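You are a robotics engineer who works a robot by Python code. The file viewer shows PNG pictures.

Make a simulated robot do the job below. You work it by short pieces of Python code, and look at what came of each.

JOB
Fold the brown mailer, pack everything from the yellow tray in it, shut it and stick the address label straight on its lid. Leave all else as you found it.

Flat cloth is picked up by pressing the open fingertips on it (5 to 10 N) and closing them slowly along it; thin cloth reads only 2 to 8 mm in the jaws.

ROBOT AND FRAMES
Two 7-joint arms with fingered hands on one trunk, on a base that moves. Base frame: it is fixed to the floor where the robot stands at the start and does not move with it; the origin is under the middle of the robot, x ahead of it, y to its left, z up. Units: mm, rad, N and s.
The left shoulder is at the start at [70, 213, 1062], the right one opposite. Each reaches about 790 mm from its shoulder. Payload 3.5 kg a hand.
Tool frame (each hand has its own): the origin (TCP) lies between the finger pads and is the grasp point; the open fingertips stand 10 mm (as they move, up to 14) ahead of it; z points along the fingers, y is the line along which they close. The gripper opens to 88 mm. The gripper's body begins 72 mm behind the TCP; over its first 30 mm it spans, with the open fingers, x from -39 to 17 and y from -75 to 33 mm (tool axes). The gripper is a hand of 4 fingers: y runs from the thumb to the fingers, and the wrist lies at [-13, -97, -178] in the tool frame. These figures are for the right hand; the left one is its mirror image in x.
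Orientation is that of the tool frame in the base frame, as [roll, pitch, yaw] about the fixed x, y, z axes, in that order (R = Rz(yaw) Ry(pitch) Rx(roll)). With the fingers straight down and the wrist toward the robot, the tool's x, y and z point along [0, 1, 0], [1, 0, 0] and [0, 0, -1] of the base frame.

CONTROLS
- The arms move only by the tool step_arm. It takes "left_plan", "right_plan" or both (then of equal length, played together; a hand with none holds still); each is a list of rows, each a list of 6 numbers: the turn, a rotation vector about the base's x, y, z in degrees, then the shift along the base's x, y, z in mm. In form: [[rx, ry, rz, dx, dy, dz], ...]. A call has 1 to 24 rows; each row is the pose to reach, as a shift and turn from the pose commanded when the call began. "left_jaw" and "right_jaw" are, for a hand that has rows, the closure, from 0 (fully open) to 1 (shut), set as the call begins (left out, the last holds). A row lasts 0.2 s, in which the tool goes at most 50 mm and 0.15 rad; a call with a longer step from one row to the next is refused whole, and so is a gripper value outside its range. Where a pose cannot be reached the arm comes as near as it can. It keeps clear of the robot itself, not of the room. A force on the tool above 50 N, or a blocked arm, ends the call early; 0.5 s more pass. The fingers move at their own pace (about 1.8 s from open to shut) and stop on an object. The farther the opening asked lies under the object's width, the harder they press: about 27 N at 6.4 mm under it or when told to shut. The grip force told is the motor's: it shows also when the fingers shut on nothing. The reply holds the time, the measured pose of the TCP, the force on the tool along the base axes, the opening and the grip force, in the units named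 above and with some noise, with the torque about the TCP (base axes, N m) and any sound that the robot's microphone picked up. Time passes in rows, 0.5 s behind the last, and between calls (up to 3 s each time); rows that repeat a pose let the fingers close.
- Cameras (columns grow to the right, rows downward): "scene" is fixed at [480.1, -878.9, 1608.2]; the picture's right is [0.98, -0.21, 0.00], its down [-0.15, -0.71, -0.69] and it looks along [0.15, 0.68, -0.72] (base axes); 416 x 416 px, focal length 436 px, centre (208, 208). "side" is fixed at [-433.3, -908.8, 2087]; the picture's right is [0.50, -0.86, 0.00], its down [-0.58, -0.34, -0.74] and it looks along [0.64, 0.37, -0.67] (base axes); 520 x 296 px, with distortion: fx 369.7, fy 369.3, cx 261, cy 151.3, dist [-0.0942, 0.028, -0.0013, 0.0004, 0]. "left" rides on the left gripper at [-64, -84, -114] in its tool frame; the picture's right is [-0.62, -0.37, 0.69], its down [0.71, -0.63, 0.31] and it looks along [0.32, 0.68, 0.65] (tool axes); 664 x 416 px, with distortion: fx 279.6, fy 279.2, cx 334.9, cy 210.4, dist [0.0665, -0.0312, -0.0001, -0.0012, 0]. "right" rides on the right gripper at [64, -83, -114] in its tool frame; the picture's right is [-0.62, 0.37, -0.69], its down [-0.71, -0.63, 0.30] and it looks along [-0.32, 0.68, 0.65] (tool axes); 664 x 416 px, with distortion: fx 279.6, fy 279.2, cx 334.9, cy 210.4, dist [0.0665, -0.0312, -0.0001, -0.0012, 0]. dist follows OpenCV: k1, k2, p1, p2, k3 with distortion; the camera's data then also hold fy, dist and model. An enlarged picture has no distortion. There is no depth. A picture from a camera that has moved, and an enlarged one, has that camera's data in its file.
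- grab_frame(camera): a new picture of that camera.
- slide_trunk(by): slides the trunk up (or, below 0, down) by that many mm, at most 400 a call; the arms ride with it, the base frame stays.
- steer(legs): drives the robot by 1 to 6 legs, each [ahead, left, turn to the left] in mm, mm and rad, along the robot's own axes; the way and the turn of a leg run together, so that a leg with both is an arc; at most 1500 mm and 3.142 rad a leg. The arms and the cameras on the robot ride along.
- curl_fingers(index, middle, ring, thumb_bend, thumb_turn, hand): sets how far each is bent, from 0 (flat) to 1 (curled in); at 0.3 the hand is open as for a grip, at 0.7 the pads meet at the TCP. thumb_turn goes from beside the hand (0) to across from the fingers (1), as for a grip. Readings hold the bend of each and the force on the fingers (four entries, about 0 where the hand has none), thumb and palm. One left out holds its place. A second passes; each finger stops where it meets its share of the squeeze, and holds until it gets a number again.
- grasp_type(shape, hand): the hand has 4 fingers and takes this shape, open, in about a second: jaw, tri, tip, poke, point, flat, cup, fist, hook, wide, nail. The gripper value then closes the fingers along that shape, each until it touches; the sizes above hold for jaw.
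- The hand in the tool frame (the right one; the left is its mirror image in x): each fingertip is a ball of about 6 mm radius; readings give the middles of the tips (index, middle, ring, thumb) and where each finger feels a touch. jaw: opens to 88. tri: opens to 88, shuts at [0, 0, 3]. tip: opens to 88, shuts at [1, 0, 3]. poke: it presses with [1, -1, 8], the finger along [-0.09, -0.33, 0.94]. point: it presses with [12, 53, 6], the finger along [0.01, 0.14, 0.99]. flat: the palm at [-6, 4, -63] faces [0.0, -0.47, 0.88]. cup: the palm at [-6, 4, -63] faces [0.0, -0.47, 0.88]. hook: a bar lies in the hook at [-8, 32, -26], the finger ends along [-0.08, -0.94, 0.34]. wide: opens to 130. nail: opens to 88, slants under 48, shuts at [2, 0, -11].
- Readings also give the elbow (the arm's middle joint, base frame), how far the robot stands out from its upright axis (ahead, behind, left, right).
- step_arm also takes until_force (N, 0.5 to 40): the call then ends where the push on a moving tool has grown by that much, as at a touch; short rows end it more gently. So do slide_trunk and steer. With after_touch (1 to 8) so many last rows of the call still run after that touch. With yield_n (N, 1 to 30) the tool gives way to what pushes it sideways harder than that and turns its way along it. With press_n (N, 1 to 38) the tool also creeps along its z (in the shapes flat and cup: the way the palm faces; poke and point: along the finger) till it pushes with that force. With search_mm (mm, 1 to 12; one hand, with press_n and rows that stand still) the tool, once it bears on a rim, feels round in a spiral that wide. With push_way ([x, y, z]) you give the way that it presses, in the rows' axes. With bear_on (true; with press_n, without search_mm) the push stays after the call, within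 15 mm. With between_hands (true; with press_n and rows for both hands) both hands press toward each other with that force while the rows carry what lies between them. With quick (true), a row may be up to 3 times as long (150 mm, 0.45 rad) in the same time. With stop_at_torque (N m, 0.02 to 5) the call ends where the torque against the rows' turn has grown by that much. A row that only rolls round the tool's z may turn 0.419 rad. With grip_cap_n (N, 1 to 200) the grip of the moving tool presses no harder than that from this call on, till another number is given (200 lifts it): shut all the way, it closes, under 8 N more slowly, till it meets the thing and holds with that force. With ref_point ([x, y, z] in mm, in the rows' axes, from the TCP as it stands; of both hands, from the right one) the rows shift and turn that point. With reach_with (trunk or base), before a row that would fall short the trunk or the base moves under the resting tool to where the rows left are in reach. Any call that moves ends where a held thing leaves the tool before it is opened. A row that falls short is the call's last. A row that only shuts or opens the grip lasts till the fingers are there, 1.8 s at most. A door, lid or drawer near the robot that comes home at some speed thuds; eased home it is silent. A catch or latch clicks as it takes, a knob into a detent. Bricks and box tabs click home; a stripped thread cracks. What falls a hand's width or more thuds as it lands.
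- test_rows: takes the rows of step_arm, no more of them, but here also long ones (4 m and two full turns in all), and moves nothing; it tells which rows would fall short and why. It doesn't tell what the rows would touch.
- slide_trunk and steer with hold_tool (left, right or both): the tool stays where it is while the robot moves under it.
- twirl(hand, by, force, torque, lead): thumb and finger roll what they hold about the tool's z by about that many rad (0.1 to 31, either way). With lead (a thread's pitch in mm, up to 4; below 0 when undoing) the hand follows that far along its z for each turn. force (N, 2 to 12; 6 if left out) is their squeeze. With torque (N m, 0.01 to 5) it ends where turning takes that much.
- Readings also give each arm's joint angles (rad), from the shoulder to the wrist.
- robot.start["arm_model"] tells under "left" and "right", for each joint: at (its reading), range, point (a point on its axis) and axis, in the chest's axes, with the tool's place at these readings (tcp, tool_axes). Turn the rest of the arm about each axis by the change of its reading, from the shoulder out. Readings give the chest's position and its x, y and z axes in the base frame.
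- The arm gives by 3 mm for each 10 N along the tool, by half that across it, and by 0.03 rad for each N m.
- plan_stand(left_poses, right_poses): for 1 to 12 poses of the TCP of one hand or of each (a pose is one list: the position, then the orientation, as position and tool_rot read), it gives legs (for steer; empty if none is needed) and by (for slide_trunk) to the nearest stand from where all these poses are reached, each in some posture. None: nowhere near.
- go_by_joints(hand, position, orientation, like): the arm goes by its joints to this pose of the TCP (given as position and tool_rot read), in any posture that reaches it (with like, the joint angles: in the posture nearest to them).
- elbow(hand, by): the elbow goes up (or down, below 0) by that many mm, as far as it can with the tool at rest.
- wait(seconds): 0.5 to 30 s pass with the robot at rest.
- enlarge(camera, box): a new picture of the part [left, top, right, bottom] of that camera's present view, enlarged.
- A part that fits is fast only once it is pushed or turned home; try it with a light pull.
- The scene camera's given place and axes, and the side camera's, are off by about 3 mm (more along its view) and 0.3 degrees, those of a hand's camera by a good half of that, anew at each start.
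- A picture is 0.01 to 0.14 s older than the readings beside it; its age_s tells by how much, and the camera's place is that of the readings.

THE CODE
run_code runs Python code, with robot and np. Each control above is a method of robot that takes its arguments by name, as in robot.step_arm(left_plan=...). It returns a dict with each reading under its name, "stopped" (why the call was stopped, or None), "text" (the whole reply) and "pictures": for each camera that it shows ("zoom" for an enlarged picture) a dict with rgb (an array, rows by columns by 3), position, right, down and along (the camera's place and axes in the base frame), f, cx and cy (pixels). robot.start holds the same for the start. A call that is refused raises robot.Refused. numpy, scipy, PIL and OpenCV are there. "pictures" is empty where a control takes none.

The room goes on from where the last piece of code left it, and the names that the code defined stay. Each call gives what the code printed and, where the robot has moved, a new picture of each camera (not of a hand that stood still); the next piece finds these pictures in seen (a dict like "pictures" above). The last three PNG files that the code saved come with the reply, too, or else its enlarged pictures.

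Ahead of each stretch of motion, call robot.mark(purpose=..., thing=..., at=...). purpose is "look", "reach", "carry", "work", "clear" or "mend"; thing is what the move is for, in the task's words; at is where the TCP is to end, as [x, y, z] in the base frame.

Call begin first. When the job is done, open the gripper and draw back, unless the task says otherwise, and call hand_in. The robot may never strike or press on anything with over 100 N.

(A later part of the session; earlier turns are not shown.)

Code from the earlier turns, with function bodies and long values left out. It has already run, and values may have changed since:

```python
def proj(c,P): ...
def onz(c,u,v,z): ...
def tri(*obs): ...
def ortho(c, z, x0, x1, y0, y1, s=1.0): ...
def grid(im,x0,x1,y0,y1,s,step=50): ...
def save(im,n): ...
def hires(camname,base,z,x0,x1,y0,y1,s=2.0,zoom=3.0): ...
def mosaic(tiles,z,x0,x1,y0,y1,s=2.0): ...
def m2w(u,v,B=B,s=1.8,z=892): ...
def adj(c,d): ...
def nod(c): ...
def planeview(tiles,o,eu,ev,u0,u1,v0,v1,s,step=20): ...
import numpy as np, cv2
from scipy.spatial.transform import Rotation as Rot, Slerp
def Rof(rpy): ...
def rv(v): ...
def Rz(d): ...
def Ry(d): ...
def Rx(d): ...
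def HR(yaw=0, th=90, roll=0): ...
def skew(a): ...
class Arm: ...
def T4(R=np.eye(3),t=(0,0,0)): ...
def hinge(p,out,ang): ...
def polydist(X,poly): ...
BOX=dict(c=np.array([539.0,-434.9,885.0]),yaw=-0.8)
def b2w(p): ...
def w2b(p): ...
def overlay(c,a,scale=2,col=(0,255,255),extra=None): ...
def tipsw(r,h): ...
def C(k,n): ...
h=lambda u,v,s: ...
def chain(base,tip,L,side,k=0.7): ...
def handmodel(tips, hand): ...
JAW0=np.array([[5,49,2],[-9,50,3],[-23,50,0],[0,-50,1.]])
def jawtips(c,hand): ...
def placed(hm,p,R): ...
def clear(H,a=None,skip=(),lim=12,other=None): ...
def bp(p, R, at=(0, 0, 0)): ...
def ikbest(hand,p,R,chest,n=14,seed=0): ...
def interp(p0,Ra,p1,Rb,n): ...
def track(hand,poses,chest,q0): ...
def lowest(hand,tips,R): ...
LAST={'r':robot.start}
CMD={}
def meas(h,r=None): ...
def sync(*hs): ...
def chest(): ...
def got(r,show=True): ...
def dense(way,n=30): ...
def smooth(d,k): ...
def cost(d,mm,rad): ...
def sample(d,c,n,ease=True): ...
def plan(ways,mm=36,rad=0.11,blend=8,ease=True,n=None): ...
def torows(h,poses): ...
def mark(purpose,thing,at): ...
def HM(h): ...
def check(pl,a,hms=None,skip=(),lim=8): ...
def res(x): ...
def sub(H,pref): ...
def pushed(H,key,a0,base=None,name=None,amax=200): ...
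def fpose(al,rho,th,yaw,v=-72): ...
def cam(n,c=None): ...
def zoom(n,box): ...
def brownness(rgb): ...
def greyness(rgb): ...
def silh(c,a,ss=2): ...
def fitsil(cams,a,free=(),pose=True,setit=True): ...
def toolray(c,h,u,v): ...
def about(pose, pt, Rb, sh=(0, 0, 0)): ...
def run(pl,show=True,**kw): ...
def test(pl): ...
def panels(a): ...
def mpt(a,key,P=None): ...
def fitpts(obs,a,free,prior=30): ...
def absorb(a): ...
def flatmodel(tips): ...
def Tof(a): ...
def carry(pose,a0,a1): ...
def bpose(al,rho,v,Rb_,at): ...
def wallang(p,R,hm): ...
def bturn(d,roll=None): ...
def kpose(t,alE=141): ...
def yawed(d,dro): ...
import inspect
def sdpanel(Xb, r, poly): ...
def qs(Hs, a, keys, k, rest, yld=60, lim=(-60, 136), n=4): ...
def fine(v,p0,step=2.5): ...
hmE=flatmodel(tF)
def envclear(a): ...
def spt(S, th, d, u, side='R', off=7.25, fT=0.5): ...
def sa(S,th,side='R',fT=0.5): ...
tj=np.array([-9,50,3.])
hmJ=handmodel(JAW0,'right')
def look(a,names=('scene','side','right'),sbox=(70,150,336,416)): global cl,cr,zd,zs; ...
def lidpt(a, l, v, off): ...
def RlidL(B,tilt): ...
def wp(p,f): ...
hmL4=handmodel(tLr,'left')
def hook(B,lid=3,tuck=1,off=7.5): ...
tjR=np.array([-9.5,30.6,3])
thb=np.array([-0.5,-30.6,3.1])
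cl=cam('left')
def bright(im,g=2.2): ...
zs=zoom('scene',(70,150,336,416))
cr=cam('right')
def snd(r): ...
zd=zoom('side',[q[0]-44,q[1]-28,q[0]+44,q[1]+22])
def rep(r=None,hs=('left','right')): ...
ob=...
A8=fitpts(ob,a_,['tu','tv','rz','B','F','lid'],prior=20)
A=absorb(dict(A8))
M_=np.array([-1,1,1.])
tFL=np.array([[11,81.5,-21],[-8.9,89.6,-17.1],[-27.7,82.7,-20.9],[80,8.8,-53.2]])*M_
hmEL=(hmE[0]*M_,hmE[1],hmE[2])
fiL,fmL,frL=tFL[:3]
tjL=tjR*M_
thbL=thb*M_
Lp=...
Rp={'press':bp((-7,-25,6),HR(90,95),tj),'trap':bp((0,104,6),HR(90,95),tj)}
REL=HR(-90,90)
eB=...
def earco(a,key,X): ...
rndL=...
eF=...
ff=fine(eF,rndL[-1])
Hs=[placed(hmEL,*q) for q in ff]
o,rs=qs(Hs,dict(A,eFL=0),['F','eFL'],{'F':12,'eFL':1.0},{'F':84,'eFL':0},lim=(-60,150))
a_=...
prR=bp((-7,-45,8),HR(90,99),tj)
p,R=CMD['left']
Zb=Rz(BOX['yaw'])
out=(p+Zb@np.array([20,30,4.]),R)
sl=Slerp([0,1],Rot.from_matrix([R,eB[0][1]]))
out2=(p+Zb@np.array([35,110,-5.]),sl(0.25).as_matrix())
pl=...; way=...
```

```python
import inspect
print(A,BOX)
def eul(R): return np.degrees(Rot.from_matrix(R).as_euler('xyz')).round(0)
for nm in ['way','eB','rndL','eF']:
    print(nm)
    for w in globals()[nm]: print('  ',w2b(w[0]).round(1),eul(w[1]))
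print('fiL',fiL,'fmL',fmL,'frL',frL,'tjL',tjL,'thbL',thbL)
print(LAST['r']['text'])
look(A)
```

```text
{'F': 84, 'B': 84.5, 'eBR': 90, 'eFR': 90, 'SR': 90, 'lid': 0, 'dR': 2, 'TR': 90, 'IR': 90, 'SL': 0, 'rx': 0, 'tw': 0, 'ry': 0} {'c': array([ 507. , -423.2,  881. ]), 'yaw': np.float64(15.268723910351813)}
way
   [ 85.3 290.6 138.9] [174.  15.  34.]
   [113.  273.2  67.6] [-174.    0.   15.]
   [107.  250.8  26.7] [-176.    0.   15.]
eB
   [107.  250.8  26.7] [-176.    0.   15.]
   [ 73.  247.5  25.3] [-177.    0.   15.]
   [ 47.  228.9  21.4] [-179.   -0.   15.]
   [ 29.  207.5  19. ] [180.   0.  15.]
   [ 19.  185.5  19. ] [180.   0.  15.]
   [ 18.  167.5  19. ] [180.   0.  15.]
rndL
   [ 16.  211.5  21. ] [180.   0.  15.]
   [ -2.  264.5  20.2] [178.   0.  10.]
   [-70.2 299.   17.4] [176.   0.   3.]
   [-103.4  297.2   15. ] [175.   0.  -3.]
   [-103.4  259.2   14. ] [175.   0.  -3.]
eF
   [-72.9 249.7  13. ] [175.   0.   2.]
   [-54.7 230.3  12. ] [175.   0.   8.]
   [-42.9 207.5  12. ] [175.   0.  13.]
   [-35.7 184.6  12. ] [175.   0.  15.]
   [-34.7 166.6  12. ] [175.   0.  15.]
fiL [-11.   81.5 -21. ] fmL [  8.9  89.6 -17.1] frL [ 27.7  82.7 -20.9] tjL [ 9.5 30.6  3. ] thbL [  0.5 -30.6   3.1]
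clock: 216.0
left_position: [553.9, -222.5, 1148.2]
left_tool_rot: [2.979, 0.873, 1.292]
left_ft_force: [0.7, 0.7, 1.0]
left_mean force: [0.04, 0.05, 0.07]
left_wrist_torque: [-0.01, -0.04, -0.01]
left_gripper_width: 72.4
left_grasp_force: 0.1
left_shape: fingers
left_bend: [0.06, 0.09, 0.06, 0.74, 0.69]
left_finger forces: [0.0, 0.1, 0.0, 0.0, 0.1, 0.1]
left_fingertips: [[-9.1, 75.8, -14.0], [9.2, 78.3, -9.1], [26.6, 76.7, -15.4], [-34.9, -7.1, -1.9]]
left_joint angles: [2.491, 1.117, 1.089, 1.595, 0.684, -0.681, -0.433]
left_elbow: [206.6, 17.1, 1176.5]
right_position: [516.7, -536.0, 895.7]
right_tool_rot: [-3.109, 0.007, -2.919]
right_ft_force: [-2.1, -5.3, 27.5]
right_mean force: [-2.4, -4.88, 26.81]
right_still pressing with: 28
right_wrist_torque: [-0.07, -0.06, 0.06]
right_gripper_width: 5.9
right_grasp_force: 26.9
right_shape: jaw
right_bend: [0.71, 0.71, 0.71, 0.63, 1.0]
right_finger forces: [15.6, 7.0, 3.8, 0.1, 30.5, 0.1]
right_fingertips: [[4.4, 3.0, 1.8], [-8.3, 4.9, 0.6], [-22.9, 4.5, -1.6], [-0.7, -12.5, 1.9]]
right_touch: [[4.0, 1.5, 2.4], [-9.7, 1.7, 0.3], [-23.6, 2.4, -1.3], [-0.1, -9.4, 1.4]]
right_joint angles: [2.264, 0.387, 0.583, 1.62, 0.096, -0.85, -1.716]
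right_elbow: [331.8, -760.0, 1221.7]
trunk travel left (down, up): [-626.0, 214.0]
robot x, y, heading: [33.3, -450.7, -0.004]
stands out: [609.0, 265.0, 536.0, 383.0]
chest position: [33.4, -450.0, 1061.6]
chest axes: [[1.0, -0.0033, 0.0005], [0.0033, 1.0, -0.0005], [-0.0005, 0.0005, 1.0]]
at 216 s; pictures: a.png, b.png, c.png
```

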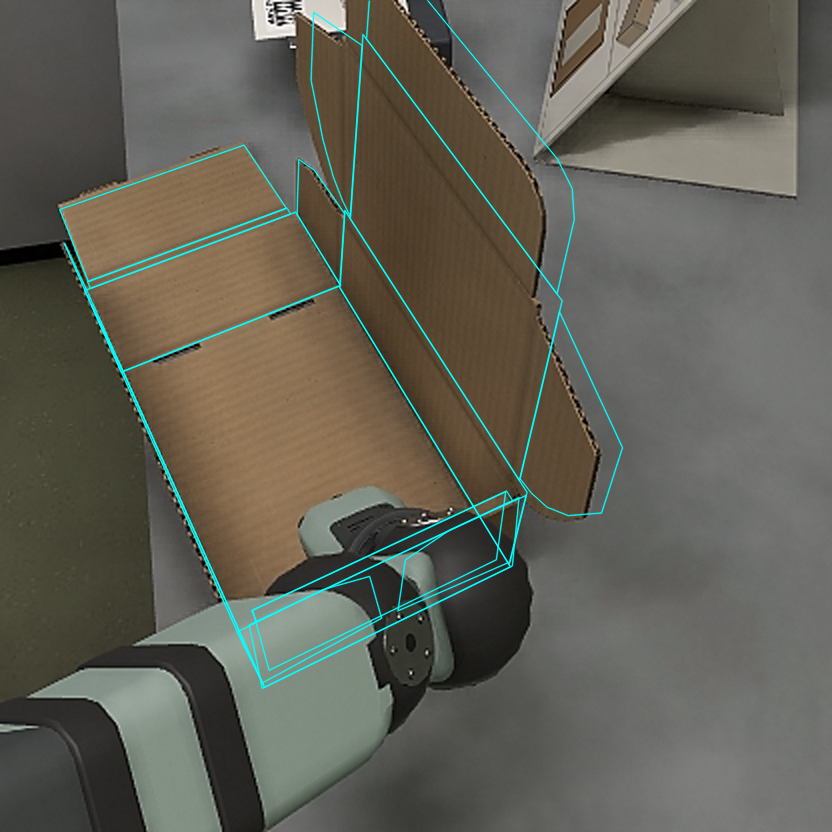

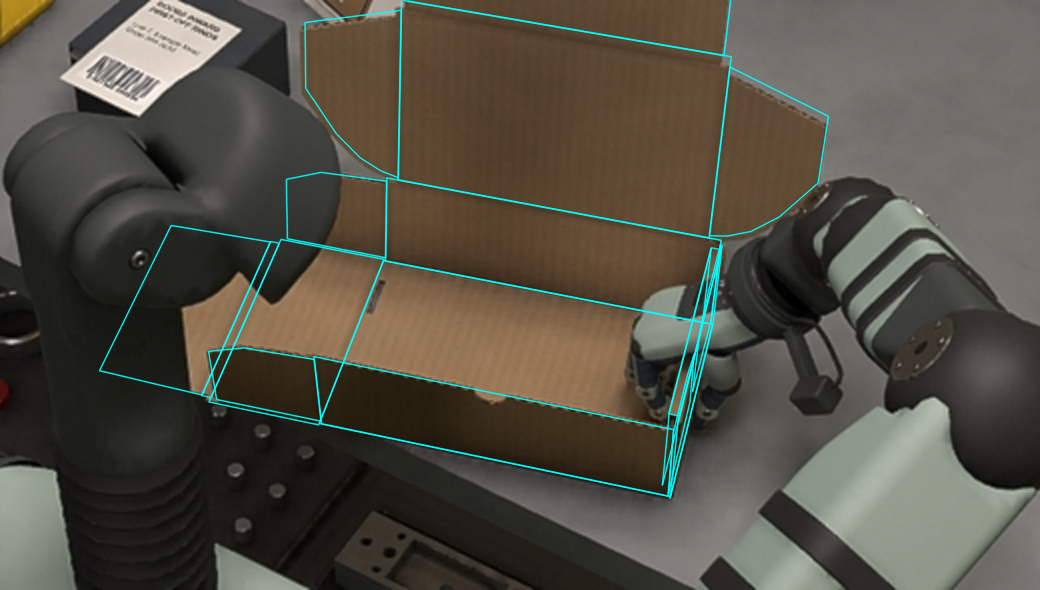

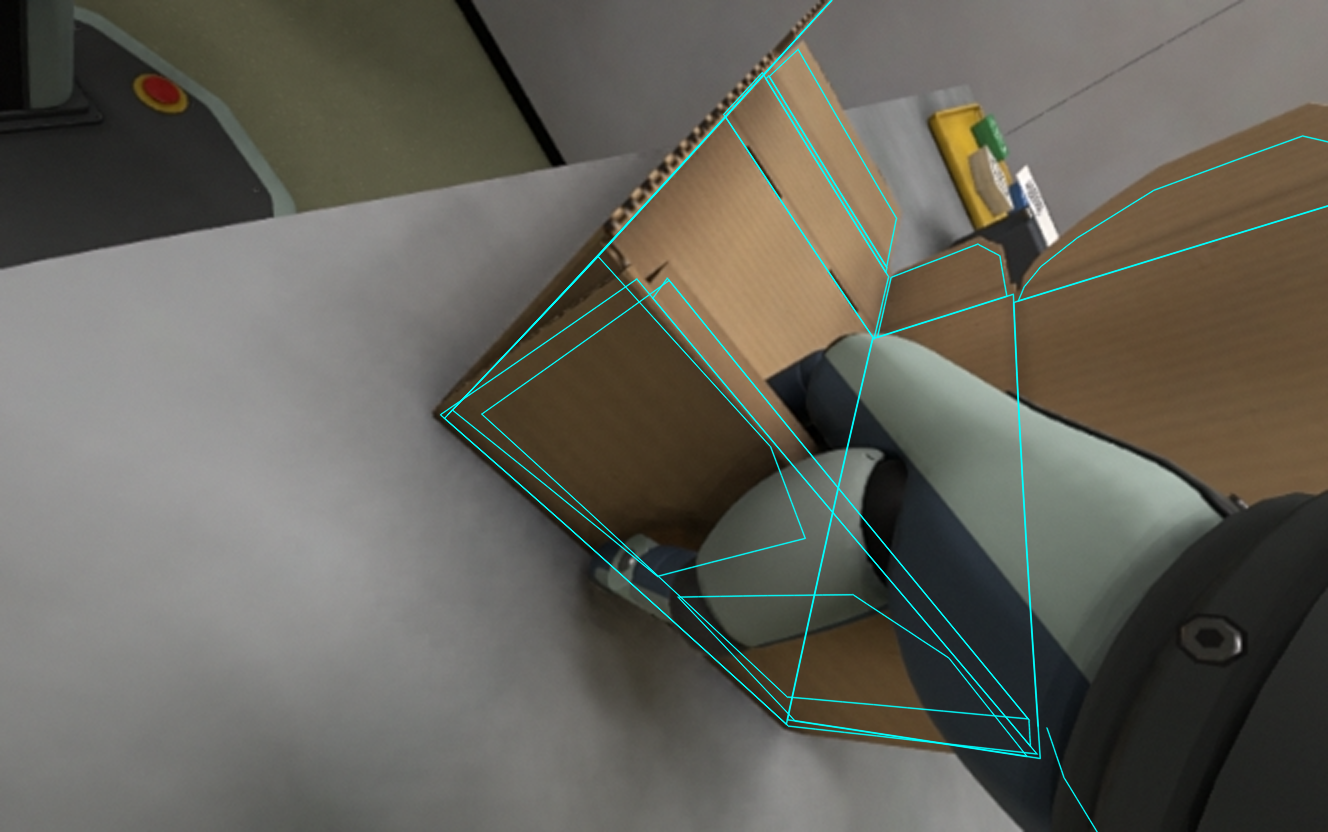

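```python
A.update(B=87.5,lid=2)
pl=plan({'left':way},mm=26,rad=0.11)
check(pl,A,hms={'left':hmEL},lim=16)
print(test(pl))
for w in eB+rndL+eF:
    print(w2b(w[0]).round(0), [w2b(w[0]+w[1]@t).round(0).tolist() for t in (fiL,fmL,frL)], clear(placed(hmEL,*w),A,('eBL','eFL'),10))
```

```text
left 15 rows; ik err 0.0 margin 0.42 q end [ 2.3  0.8  0.6  1.5  0.6 -0.9 -2. ]
   13 {'eBL': ('index3', 13.3)}
   14 {'eBL': ('index2', 10.6)}
test: every row is in reach
True
[107. 251.  27.] [[96.0, 168.0, 42.0], [116.0, 160.0, 38.0], [135.0, 167.0, 42.0]] {}
[ 73. 247.  25.] [[62.0, 165.0, 42.0], [82.0, 157.0, 38.0], [101.0, 164.0, 42.0]] {}
[ 47. 229.  21.] [[36.0, 147.0, 41.0], [56.0, 139.0, 37.0], [75.0, 146.0, 41.0]] {}
[ 29. 208.  19.] [[18.0, 126.0, 40.0], [38.0, 118.0, 36.0], [57.0, 125.0, 40.0]] {}
[ 19. 186.  19.] [[8.0, 104.0, 40.0], [28.0, 96.0, 36.0], [47.0, 103.0, 40.0]] {}
[ 18. 168.  19.] [[7.0, 86.0, 40.0], [27.0, 78.0, 36.0], [46.0, 85.0, 40.0]] {}
[ 16. 212.  21.] [[5.0, 130.0, 42.0], [25.0, 122.0, 38.0], [44.0, 129.0, 42.0]] {}
[ -2. 264.  20.] [[-20.0, 185.0, 44.0], [-1.0, 175.0, 40.0], [18.0, 180.0, 44.0]] {}
[-70. 299.  17.] [[-98.0, 223.0, 44.0], [-80.0, 211.0, 41.0], [-60.0, 214.0, 44.0]] {}
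[-103.  297.   15.] [[-138.0, 225.0, 43.0], [-122.0, 211.0, 40.0], [-102.0, 212.0, 43.0]] {}
[-103.  259.   14.] [[-138.0, 187.0, 42.0], [-122.0, 173.0, 39.0], [-102.0, 174.0, 42.0]] {}
[-73. 250.  13.] [[-101.0, 175.0, 41.0], [-84.0, 162.0, 38.0], [-64.0, 165.0, 41.0]] {}
[-55. 230.  12.] [[-75.0, 153.0, 40.0], [-57.0, 142.0, 37.0], [-37.0, 147.0, 40.0]] {}
[-43. 207.  12.] [[-57.0, 129.0, 40.0], [-37.0, 119.0, 37.0], [-18.0, 126.0, 40.0]] {}
[-36. 185.  12.] [[-47.0, 105.0, 40.0], [-27.0, 97.0, 37.0], [-8.0, 104.0, 40.0]] {}
[-35. 167.  12.] [[-46.0, 87.0, 40.0], [-26.0, 79.0, 37.0], [-7.0, 86.0, 40.0]] {}
at 216 s; pictures: scene, side
```

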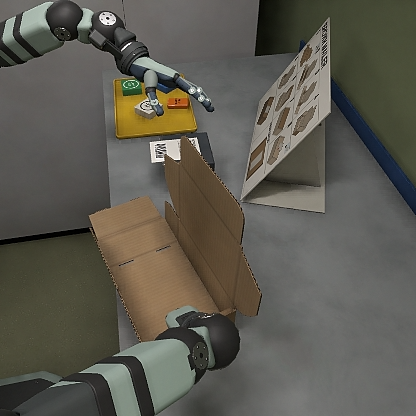

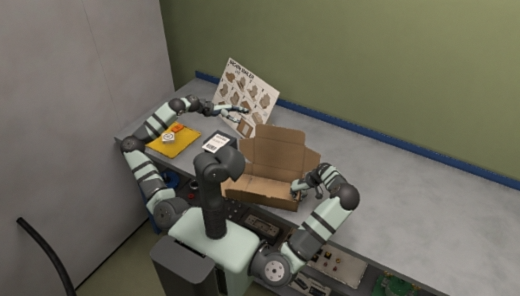

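```python
mark('reach','left back ear of the mailer',way[-1][0])
r=run(pl)
if r['ok']:
    mark('work','left back ear of the mailer',eB[-1][0])
    pl=plan({'left':eB[1:]},mm=11,rad=0.1,blend=10)
    r=run(pl)
    print(LAST['r']['left_fingertips'],LAST['r'].get('left_touch'))
A['eBL']=135
look(A,('scene','side','left'))
```

```text
t 219.5 stopped: None | []
  left box [108.1 249.3  30.2] rpy [-176.1    0.2   15.2] F [ 0.   0.8 -0.2] w 87.3 ff [0.0, 0.0, 0.1, 0.0, 0.0, 0.0] q [2.36, 0.82, 0.54, 1.49, 0.59, -0.88, -1.96]
  right box [ -20.2 -111.3   14.4] rpy [-178.1    0.4 -167.2] F [-3.8 -2.4 26.7] w 5.9 ff [16.1, 7.5, 3.8, 0.0, 30.0, 0.0] q [2.26, 0.39, 0.58, 1.62, 0.09, -0.85, -1.72]
t 222.5 stopped: None | []
  left box [ 19.2 166.8  21.2] rpy [-179.9    0.1   15.2] F [-0.3  0.3 -0.3] w 87.4 ff [0.0, 0.1, 0.9, 0.1, 0.0, 0.0] q [2.41, 0.92, 0.67, 1.95, 0.54, -0.55, -1.69]
  right box [ -20.  -111.3   14.2] rpy [-178.1    0.4 -167.1] F [-4.5 -1.7 27.5] w 5.9 ff [16.2, 7.4, 3.7, 0.0, 30.1, 0.1] q [2.26, 0.39, 0.58, 1.62, 0.09, -0.85, -1.72]
[[-10.3, 81.1, -20.3], [7.8, 90.2, -17.0], [28.5, 82.8, -21.5], [-77.0, 8.2, -45.8]] [None, None, [32.5, 89.1, -20.0], None]
at 223 s; pictures: scene, left, side, a.png, b.png, c.png
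```

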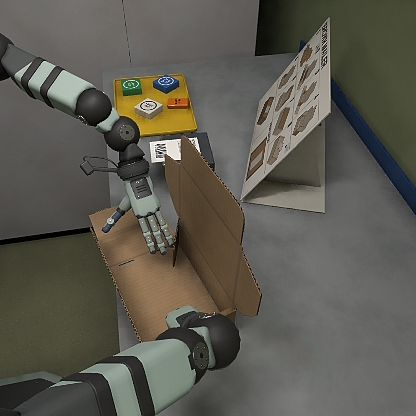

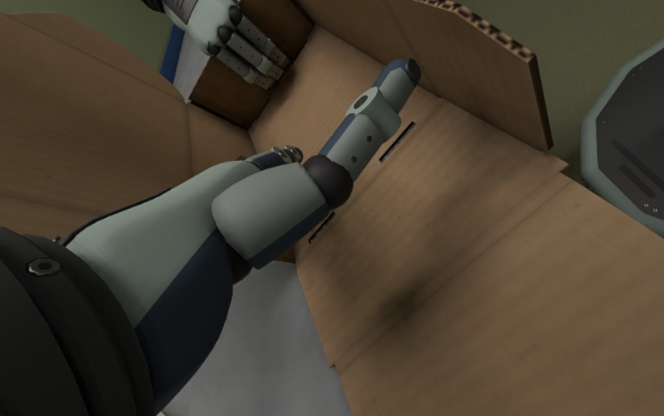

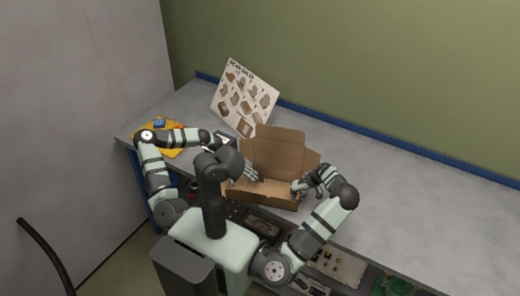

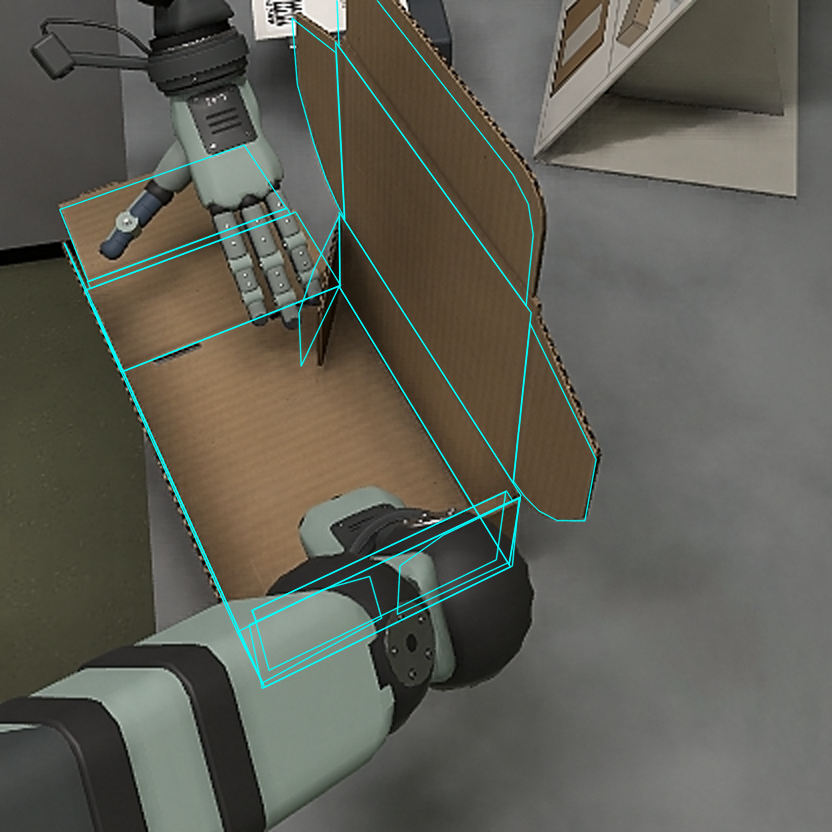

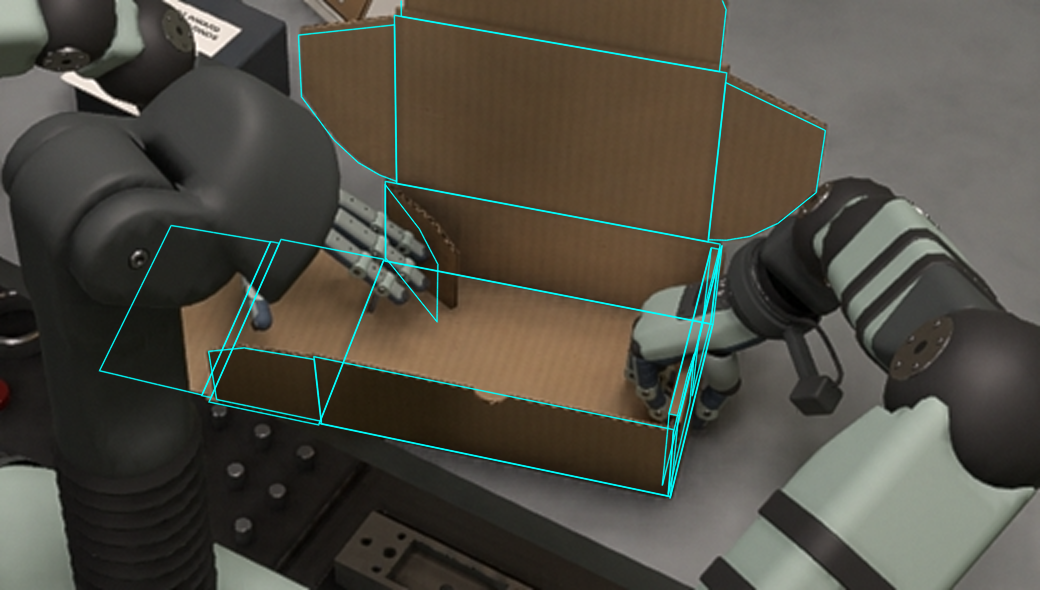

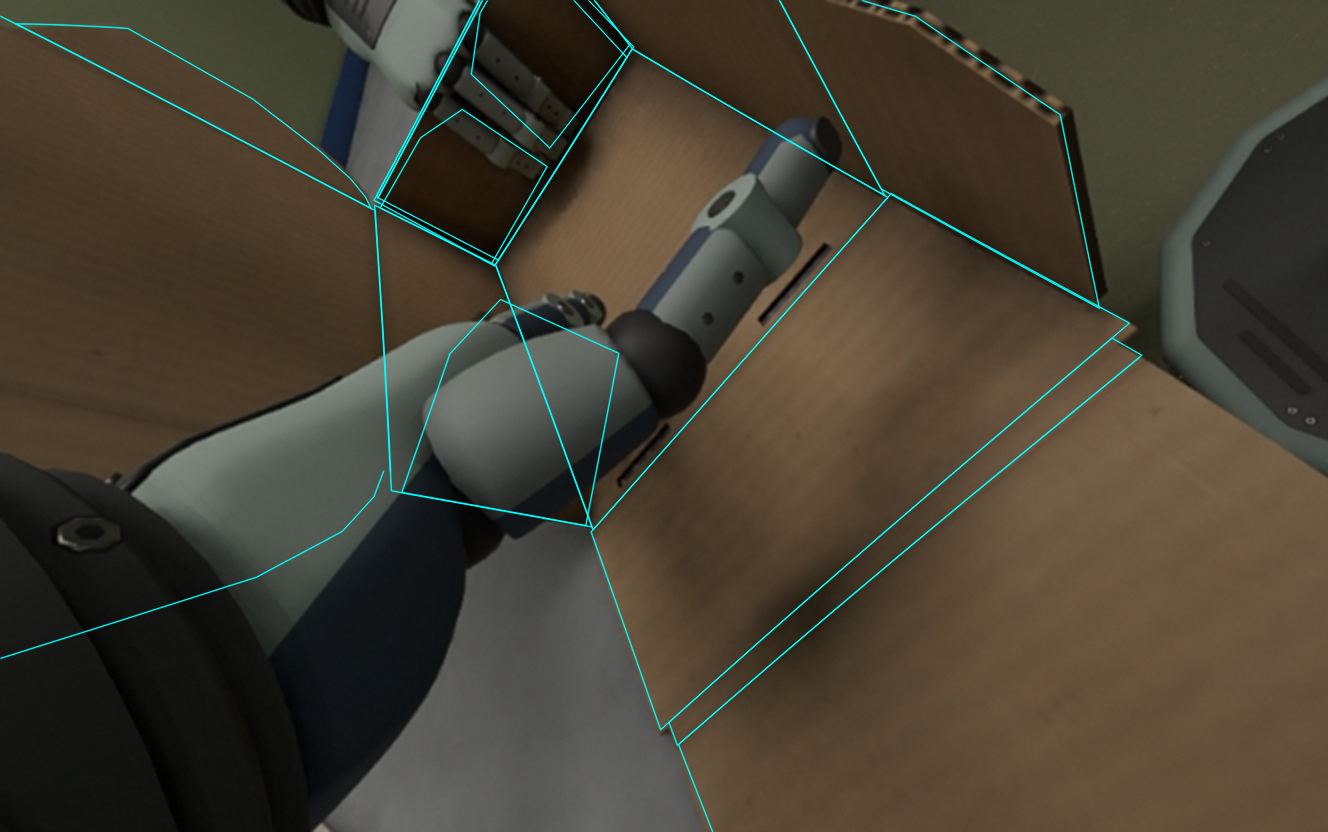

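```python
d=fitpts([(zs,2,(321,365),('eBL',1)),(zd,2,(456,307),('eBL',1))],A,['eBL'])
print(zs['rgb'].shape)
```

```text
{'eBL': 147.1}
res mm [3.6, 3.6]
(416, 416, 3)
at 223 s; pictures: none, as the robot has not moved
```

```python
hmNow=HM('left')
def sh(w,du=0,dv=0,dw=0): return (w[0]+Rz(BOX['yaw'])@np.array([du,dv,dw],float),w[1])
eF2=[eF[0],sh(eF[1],-1),sh(eF[2],-3),sh(eF[3],-6),sh(eF[4],-7.5)]
A['eBL']=88
pl1=plan({'left':rndL},mm=22,rad=0.11)
check(pl1,A,hms={'left':hmNow},skip=('eBL',),lim=10); print(test(pl1))
for w in eF2:
    print(w2b(w[0]).round(0), clear(placed(hmNow,*w),A,('eFL',),12))
```

```text
left 11 rows; ik err 0.0 margin 0.13 q end [ 2.6  1.5  0.7  2.3  1.1 -0.7 -2.2]
   10 {'eFL': ('ring2', 5.5)}
test: every row is in reach
True
[-73. 250.  13.] {}
[-56. 230.  12.] {}
[-46. 207.  12.] {}
[-42. 185.  12.] {}
[-42. 167.  12.] {}
at 223 s; pictures: scene, side
```

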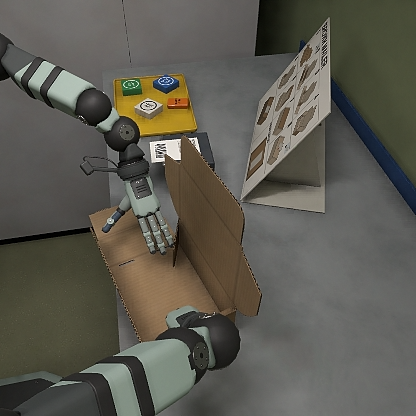

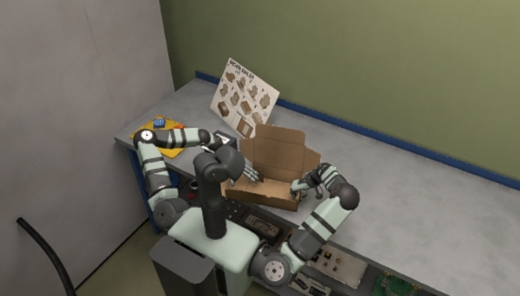

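```python
mark('reach','left front ear of the mailer',rndL[-1][0])
r=run(pl1)
zs1=zoom('scene',(70,150,336,416))
if r['ok']:
    mark('work','left front ear of the mailer',eF2[-1][0])
    pl=plan({'left':eF2},mm=11,rad=0.1,blend=10)
    if test(pl):
        r=run(pl)
        print(LAST['r']['left_fingertips'],LAST['r'].get('left_touch'))
A['eFL']=145
look(A,('scene','side','left'))
```

```text
t 225.4 stopped: None | []
  left box [-104.3  258.9   17.2] rpy [175.1   0.2  -3. ] F [-0.7 -1.1 -1.2] w 87.4 ff [0.0, 0.1, 0.0, 0.1, 0.0, 0.0] q [2.75, 1.49, 0.64, 2.27, 1.13, -0.74, -2.18]
  right box [ -19.8 -110.4   14.2] rpy [-178.1    0.5 -167.1] F [-3.3 -2.9 25.2] w 5.8 ff [16.2, 7.4, 3.6, 0.0, 29.9, 0.1] q [2.26, 0.39, 0.58, 1.62, 0.1, -0.86, -1.71]
test: every row is in reach
t 228.3 stopped: None | []
  left box [-40.8 165.4  12.8] rpy [174.8   0.2  15. ] F [0.5 0.7 0.7] w 88.8 ff [0.9, 0.1, 0.0, 0.0, 0.0, 0.0] q [2.43, 1.15, 0.74, 2.21, 0.61, -0.42, -1.67]
  right box [ -19.7 -110.3   13.9] rpy [-178.1    0.5 -167.2] F [-3.1 -2.8 27.5] w 5.8 ff [16.1, 7.3, 3.6, 0.0, 30.3, 0.1] q [2.27, 0.39, 0.58, 1.62, 0.1, -0.86, -1.71]
[[-10.9, 85.1, -25.8], [8.9, 88.9, -17.0], [28.1, 81.8, -20.0], [-77.4, 7.4, -45.7]] [[-14.8, 91.4, -27.1], None, None, None]
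at 228 s; pictures: scene, left, side, a.png, b.png, c.png
```

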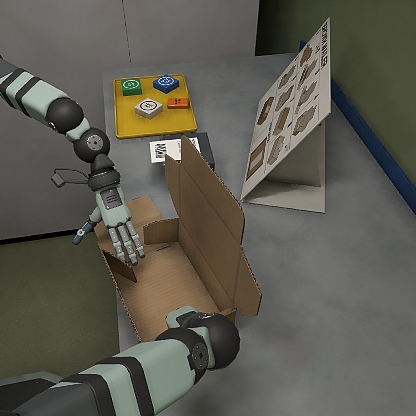

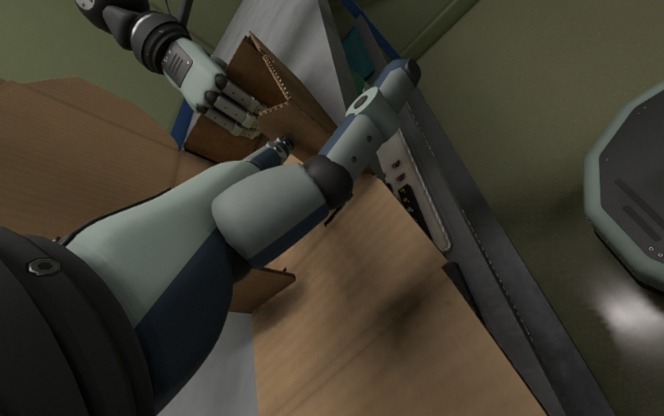

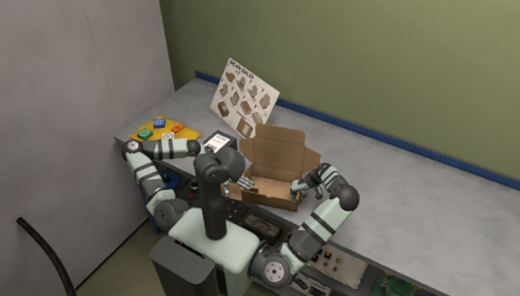

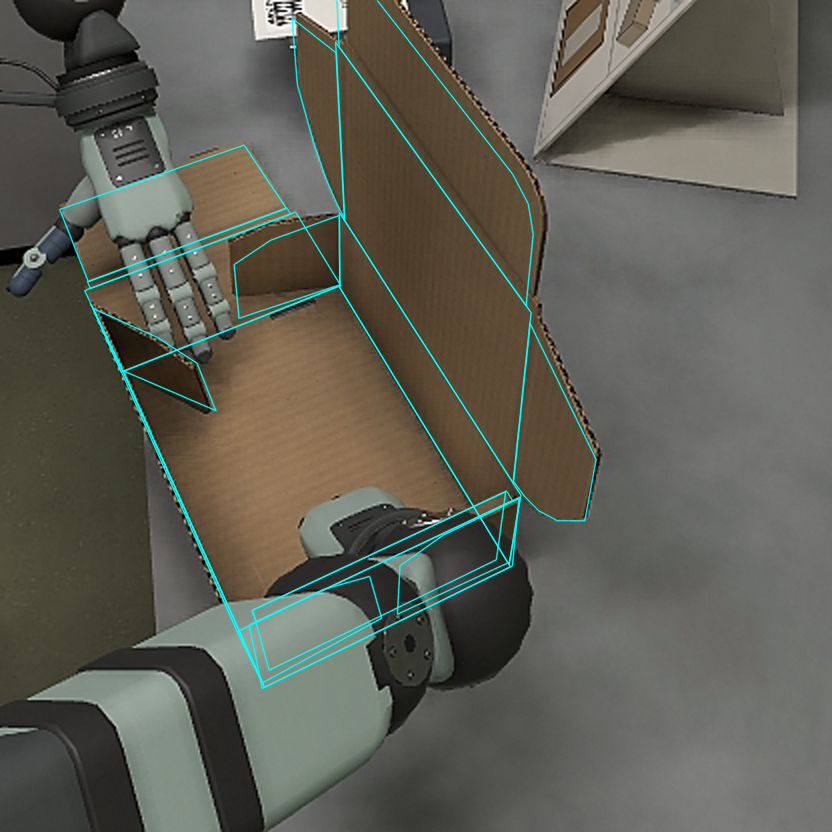

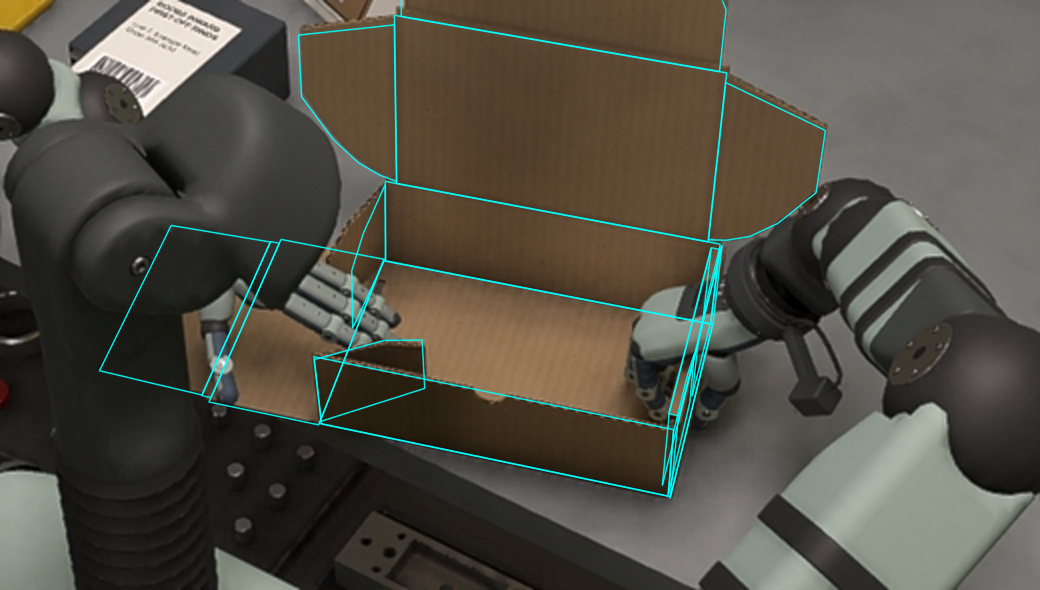

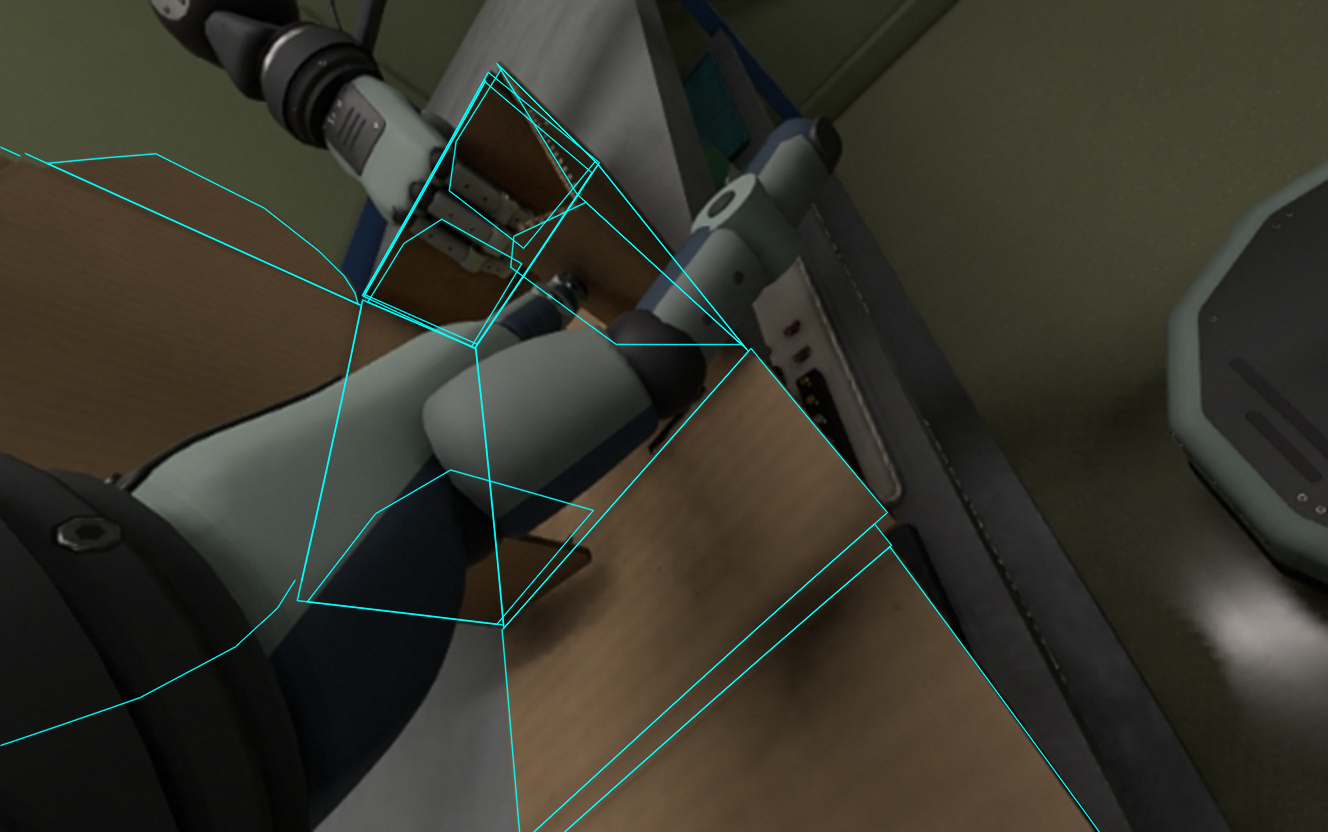

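```python
d=fitpts([(zs,2,(230,240),('eBL',2)),(zs,2,(235,298),('eBL',1)),(cl,2,(590,555),('eBL',1))],A,['eBL'])
a=dict(A); a['eBL']=d['eBL']
z=zoom('scene',(110,190,210,290)); save(overlay(z,a,2),'a.png'); save(cv2.resize(z['rgb'],None,fx=2,fy=2),'b.png'); save(overlay(zs1,dict(a,eFL=0),2),'c.png')
```

```text
{'eBL': 72.8}
res mm [2.4, 2.1, 3.1]
at 228 s; pictures: a.png, b.png, c.png
```

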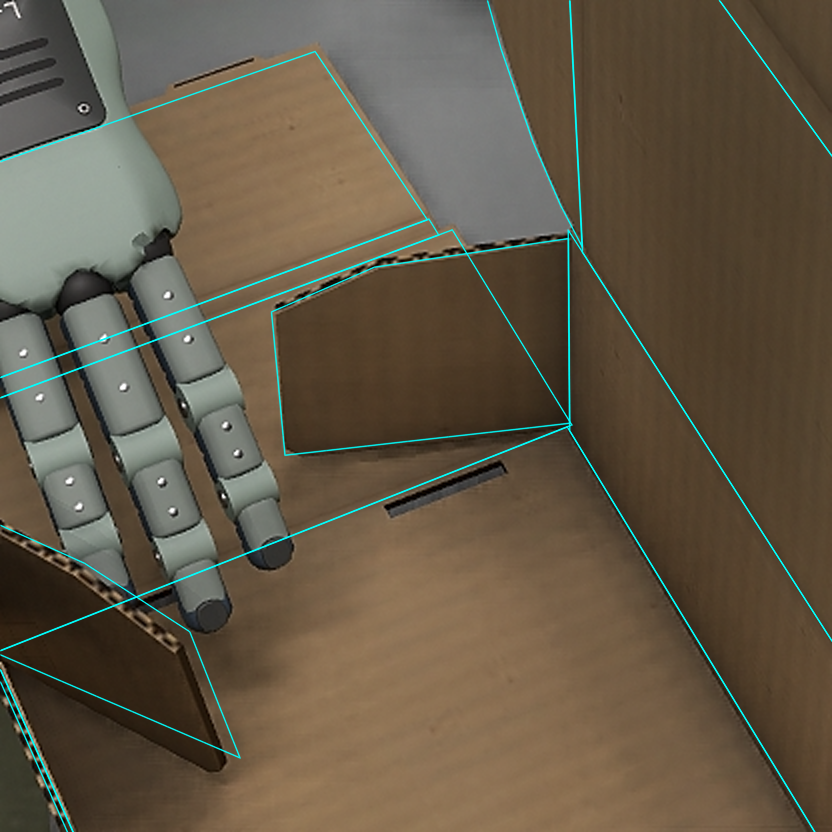

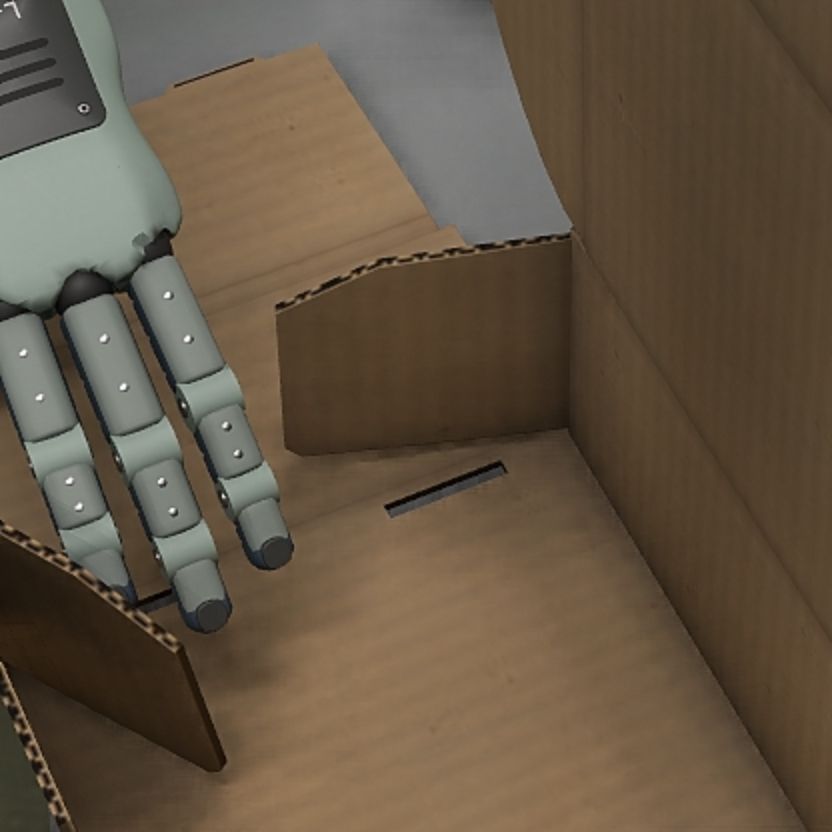

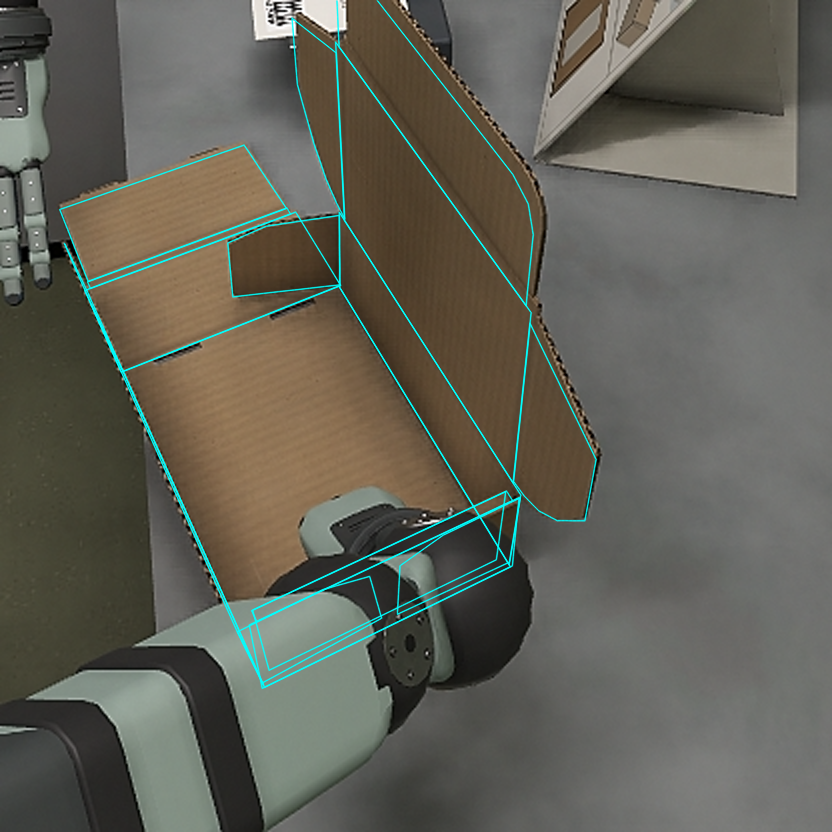

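```python
A.update(eBL=73,eFL=73)
hmNow=HM('left')
RL=HR(-90,96)
pressL=bp((19,207,9.5),RL,fmL)
print(w2b(pressL[0]),[w2b(pressL[0]+pressL[1]@t).round(1) for t in (fiL,fmL,frL)])
wayL=[bp((-38,200,14),HR(-90,87)),bp((-28,245,16),HR(-90,90)),bp((10,203,28),RL,fmL),pressL]
pl=plan({'left':wayL},mm=14,rad=0.1)
check(pl,A,hms={'left':hmNow},skip=('eFL',),lim=8); print(test(pl))
# right hand: trap poses
print('tjR',tjR,'tj',tj)
hmO=handmodel(jawtips(0,'right'),'right')
for th in (90,95,100):
    for v,h in ((152,90),(152,22),(104,22),(102,6)):
        w=bp((-1.5,v,h),HR(90,th),JAW0[1]); q=ikbest('right',*w,chest(),n=4)
        print(th,v,h,w2b(w[0]).round(0),round(q[0][0],2) if q else None,clear(placed(hmO,*w),A,('eFL','eBL'),12,placed(hmNow,*pressL)))
```

```text
[ 10.1 297.9   1.9] [array([ -0.9, 214.6,  14.2]), array([ 19. , 207. ,   9.5]), array([ 37.8, 213.5,  14. ])]
left 12 rows; ik err 0.0 margin 0.31 q end [ 2.4  1.2  0.8  1.9  1.1 -0.6 -2.1]
   11 {'TL': ('middle3', 6.1), 'IL': ('middle3', 3.5), 'table': ('middle3', 6.0)}
test: every row is in reach
True
tjR [-9.5 30.6  3. ] tj [-9. 50.  3.]
90 152 90 [-10. 102.  93.] 0.48 {}
90 152 22 [-10. 102.  25.] 0.49 {}
90 104 22 [-10.  54.  25.] 0.61 {}
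90 102 6 [-11.  52.   9.] 0.61 {'base': ('middle3', 0.0), 'SL': ('middle3', 9.6), 'table': ('middle3', 2.5)}
95 152 90 [-11. 102.  97.] 0.4 {}
95 152 22 [-11. 102.  29.] 0.42 {}
95 104 22 [-10.  54.  29.] 0.55 {}
95 102 6 [-11.  52.  13.] 0.55 {'base': ('middle3', 0.0), 'SL': ('middle3', 9.6), 'table': ('middle3', 2.5)}
100 152 90 [-10. 103. 102.] 0.32 {}
100 152 22 [-10. 103.  34.] 0.35 {}
100 104 22 [-10.  55.  34.] 0.48 {}
100 102 6 [-11.  53.  18.] 0.48 {'base': ('middle3', 0.0), 'SL': ('middle3', 9.6), 'table': ('middle3', 2.5)}
at 228 s; pictures: scene, side
```

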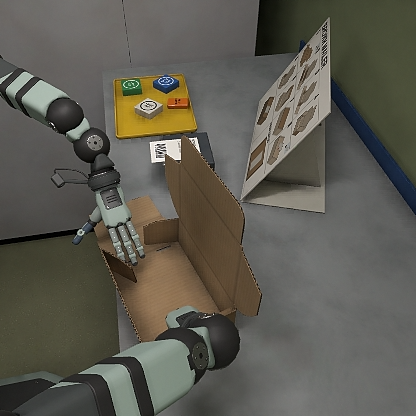

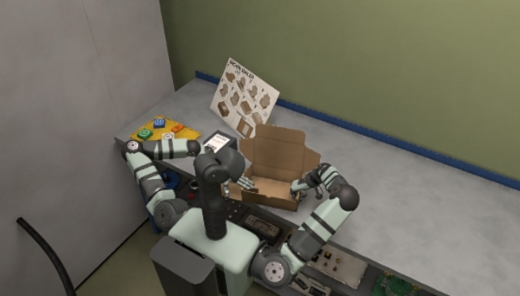

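```python
mark('reach','left side panel of the mailer, to steady it',pressL[0])
r=run(pl)
if r['ok']:
    mark('work','steady the mailer by its flat left panel',pressL[0])
    r=got(robot.step_arm(left_plan=[[0]*6]*5,press_n=7,bear_on=True,push_way=[0,0,-1])); sync('left')
    print(r['left_fingertips'],r.get('left_touch'),r.get('left_still pressing with'),r.get('right_still pressing with'))
z=zoom('scene',(100,180,210,290)); save(overlay(z,A,2),'a.png'); cr=cam('right'); save(overlay(cr,A,2),'b.png'); cl=cam('left'); save(overlay(cl,A,2),'c.png')
```

```text
t 231.4 stopped: None | []
  left box [ 11.4 294.8   4.2] rpy [-174.1    0.1   15. ] F [-0.3  0.2  0.6] w 87.1 ff [0.0, 0.0, 0.0, 0.0, 0.1, 0.0] q [2.6, 1.2, 0.57, 1.91, 0.97, -0.62, -2.1]
  right box [ -19.7 -110.3   13.7] rpy [-178.1    0.5 -167.2] F [-2.2 -2.9 25.9] w 5.8 ff [16.1, 7.2, 3.5, 0.0, 30.1, 0.0] q [2.27, 0.39, 0.58, 1.62, 0.1, -0.86, -1.71]
t 232.9 stopped: None | []
  left box [ 11.2 296.3  -5.9] rpy [-174.4    0.    15. ] F [0.7 1.  2.2] w 87.1 ff [0.5, 1.3, 0.5, 0.0, 0.0, 0.1] q [2.58, 1.21, 0.56, 1.91, 0.95, -0.61, -2.11]
  right box [ -19.6 -110.2   13.5] rpy [-178.1    0.5 -167.2] F [-3.2 -3.1 27.4] w 5.8 ff [16.1, 7.2, 3.6, 0.0, 30.0, 0.1] q [2.27, 0.39, 0.58, 1.62, 0.1, -0.86, -1.71]
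[[-10.0, 81.0, -20.1], [9.4, 92.1, -20.3], [28.1, 81.8, -20.0], [-77.4, 7.4, -45.7]] [[-10.5, 81.6, -14.9], [8.5, 92.6, -16.1], [28.7, 82.8, -14.9], None] 7 28
at 233 s; pictures: scene, left, side, a.png, b.png, c.png
```

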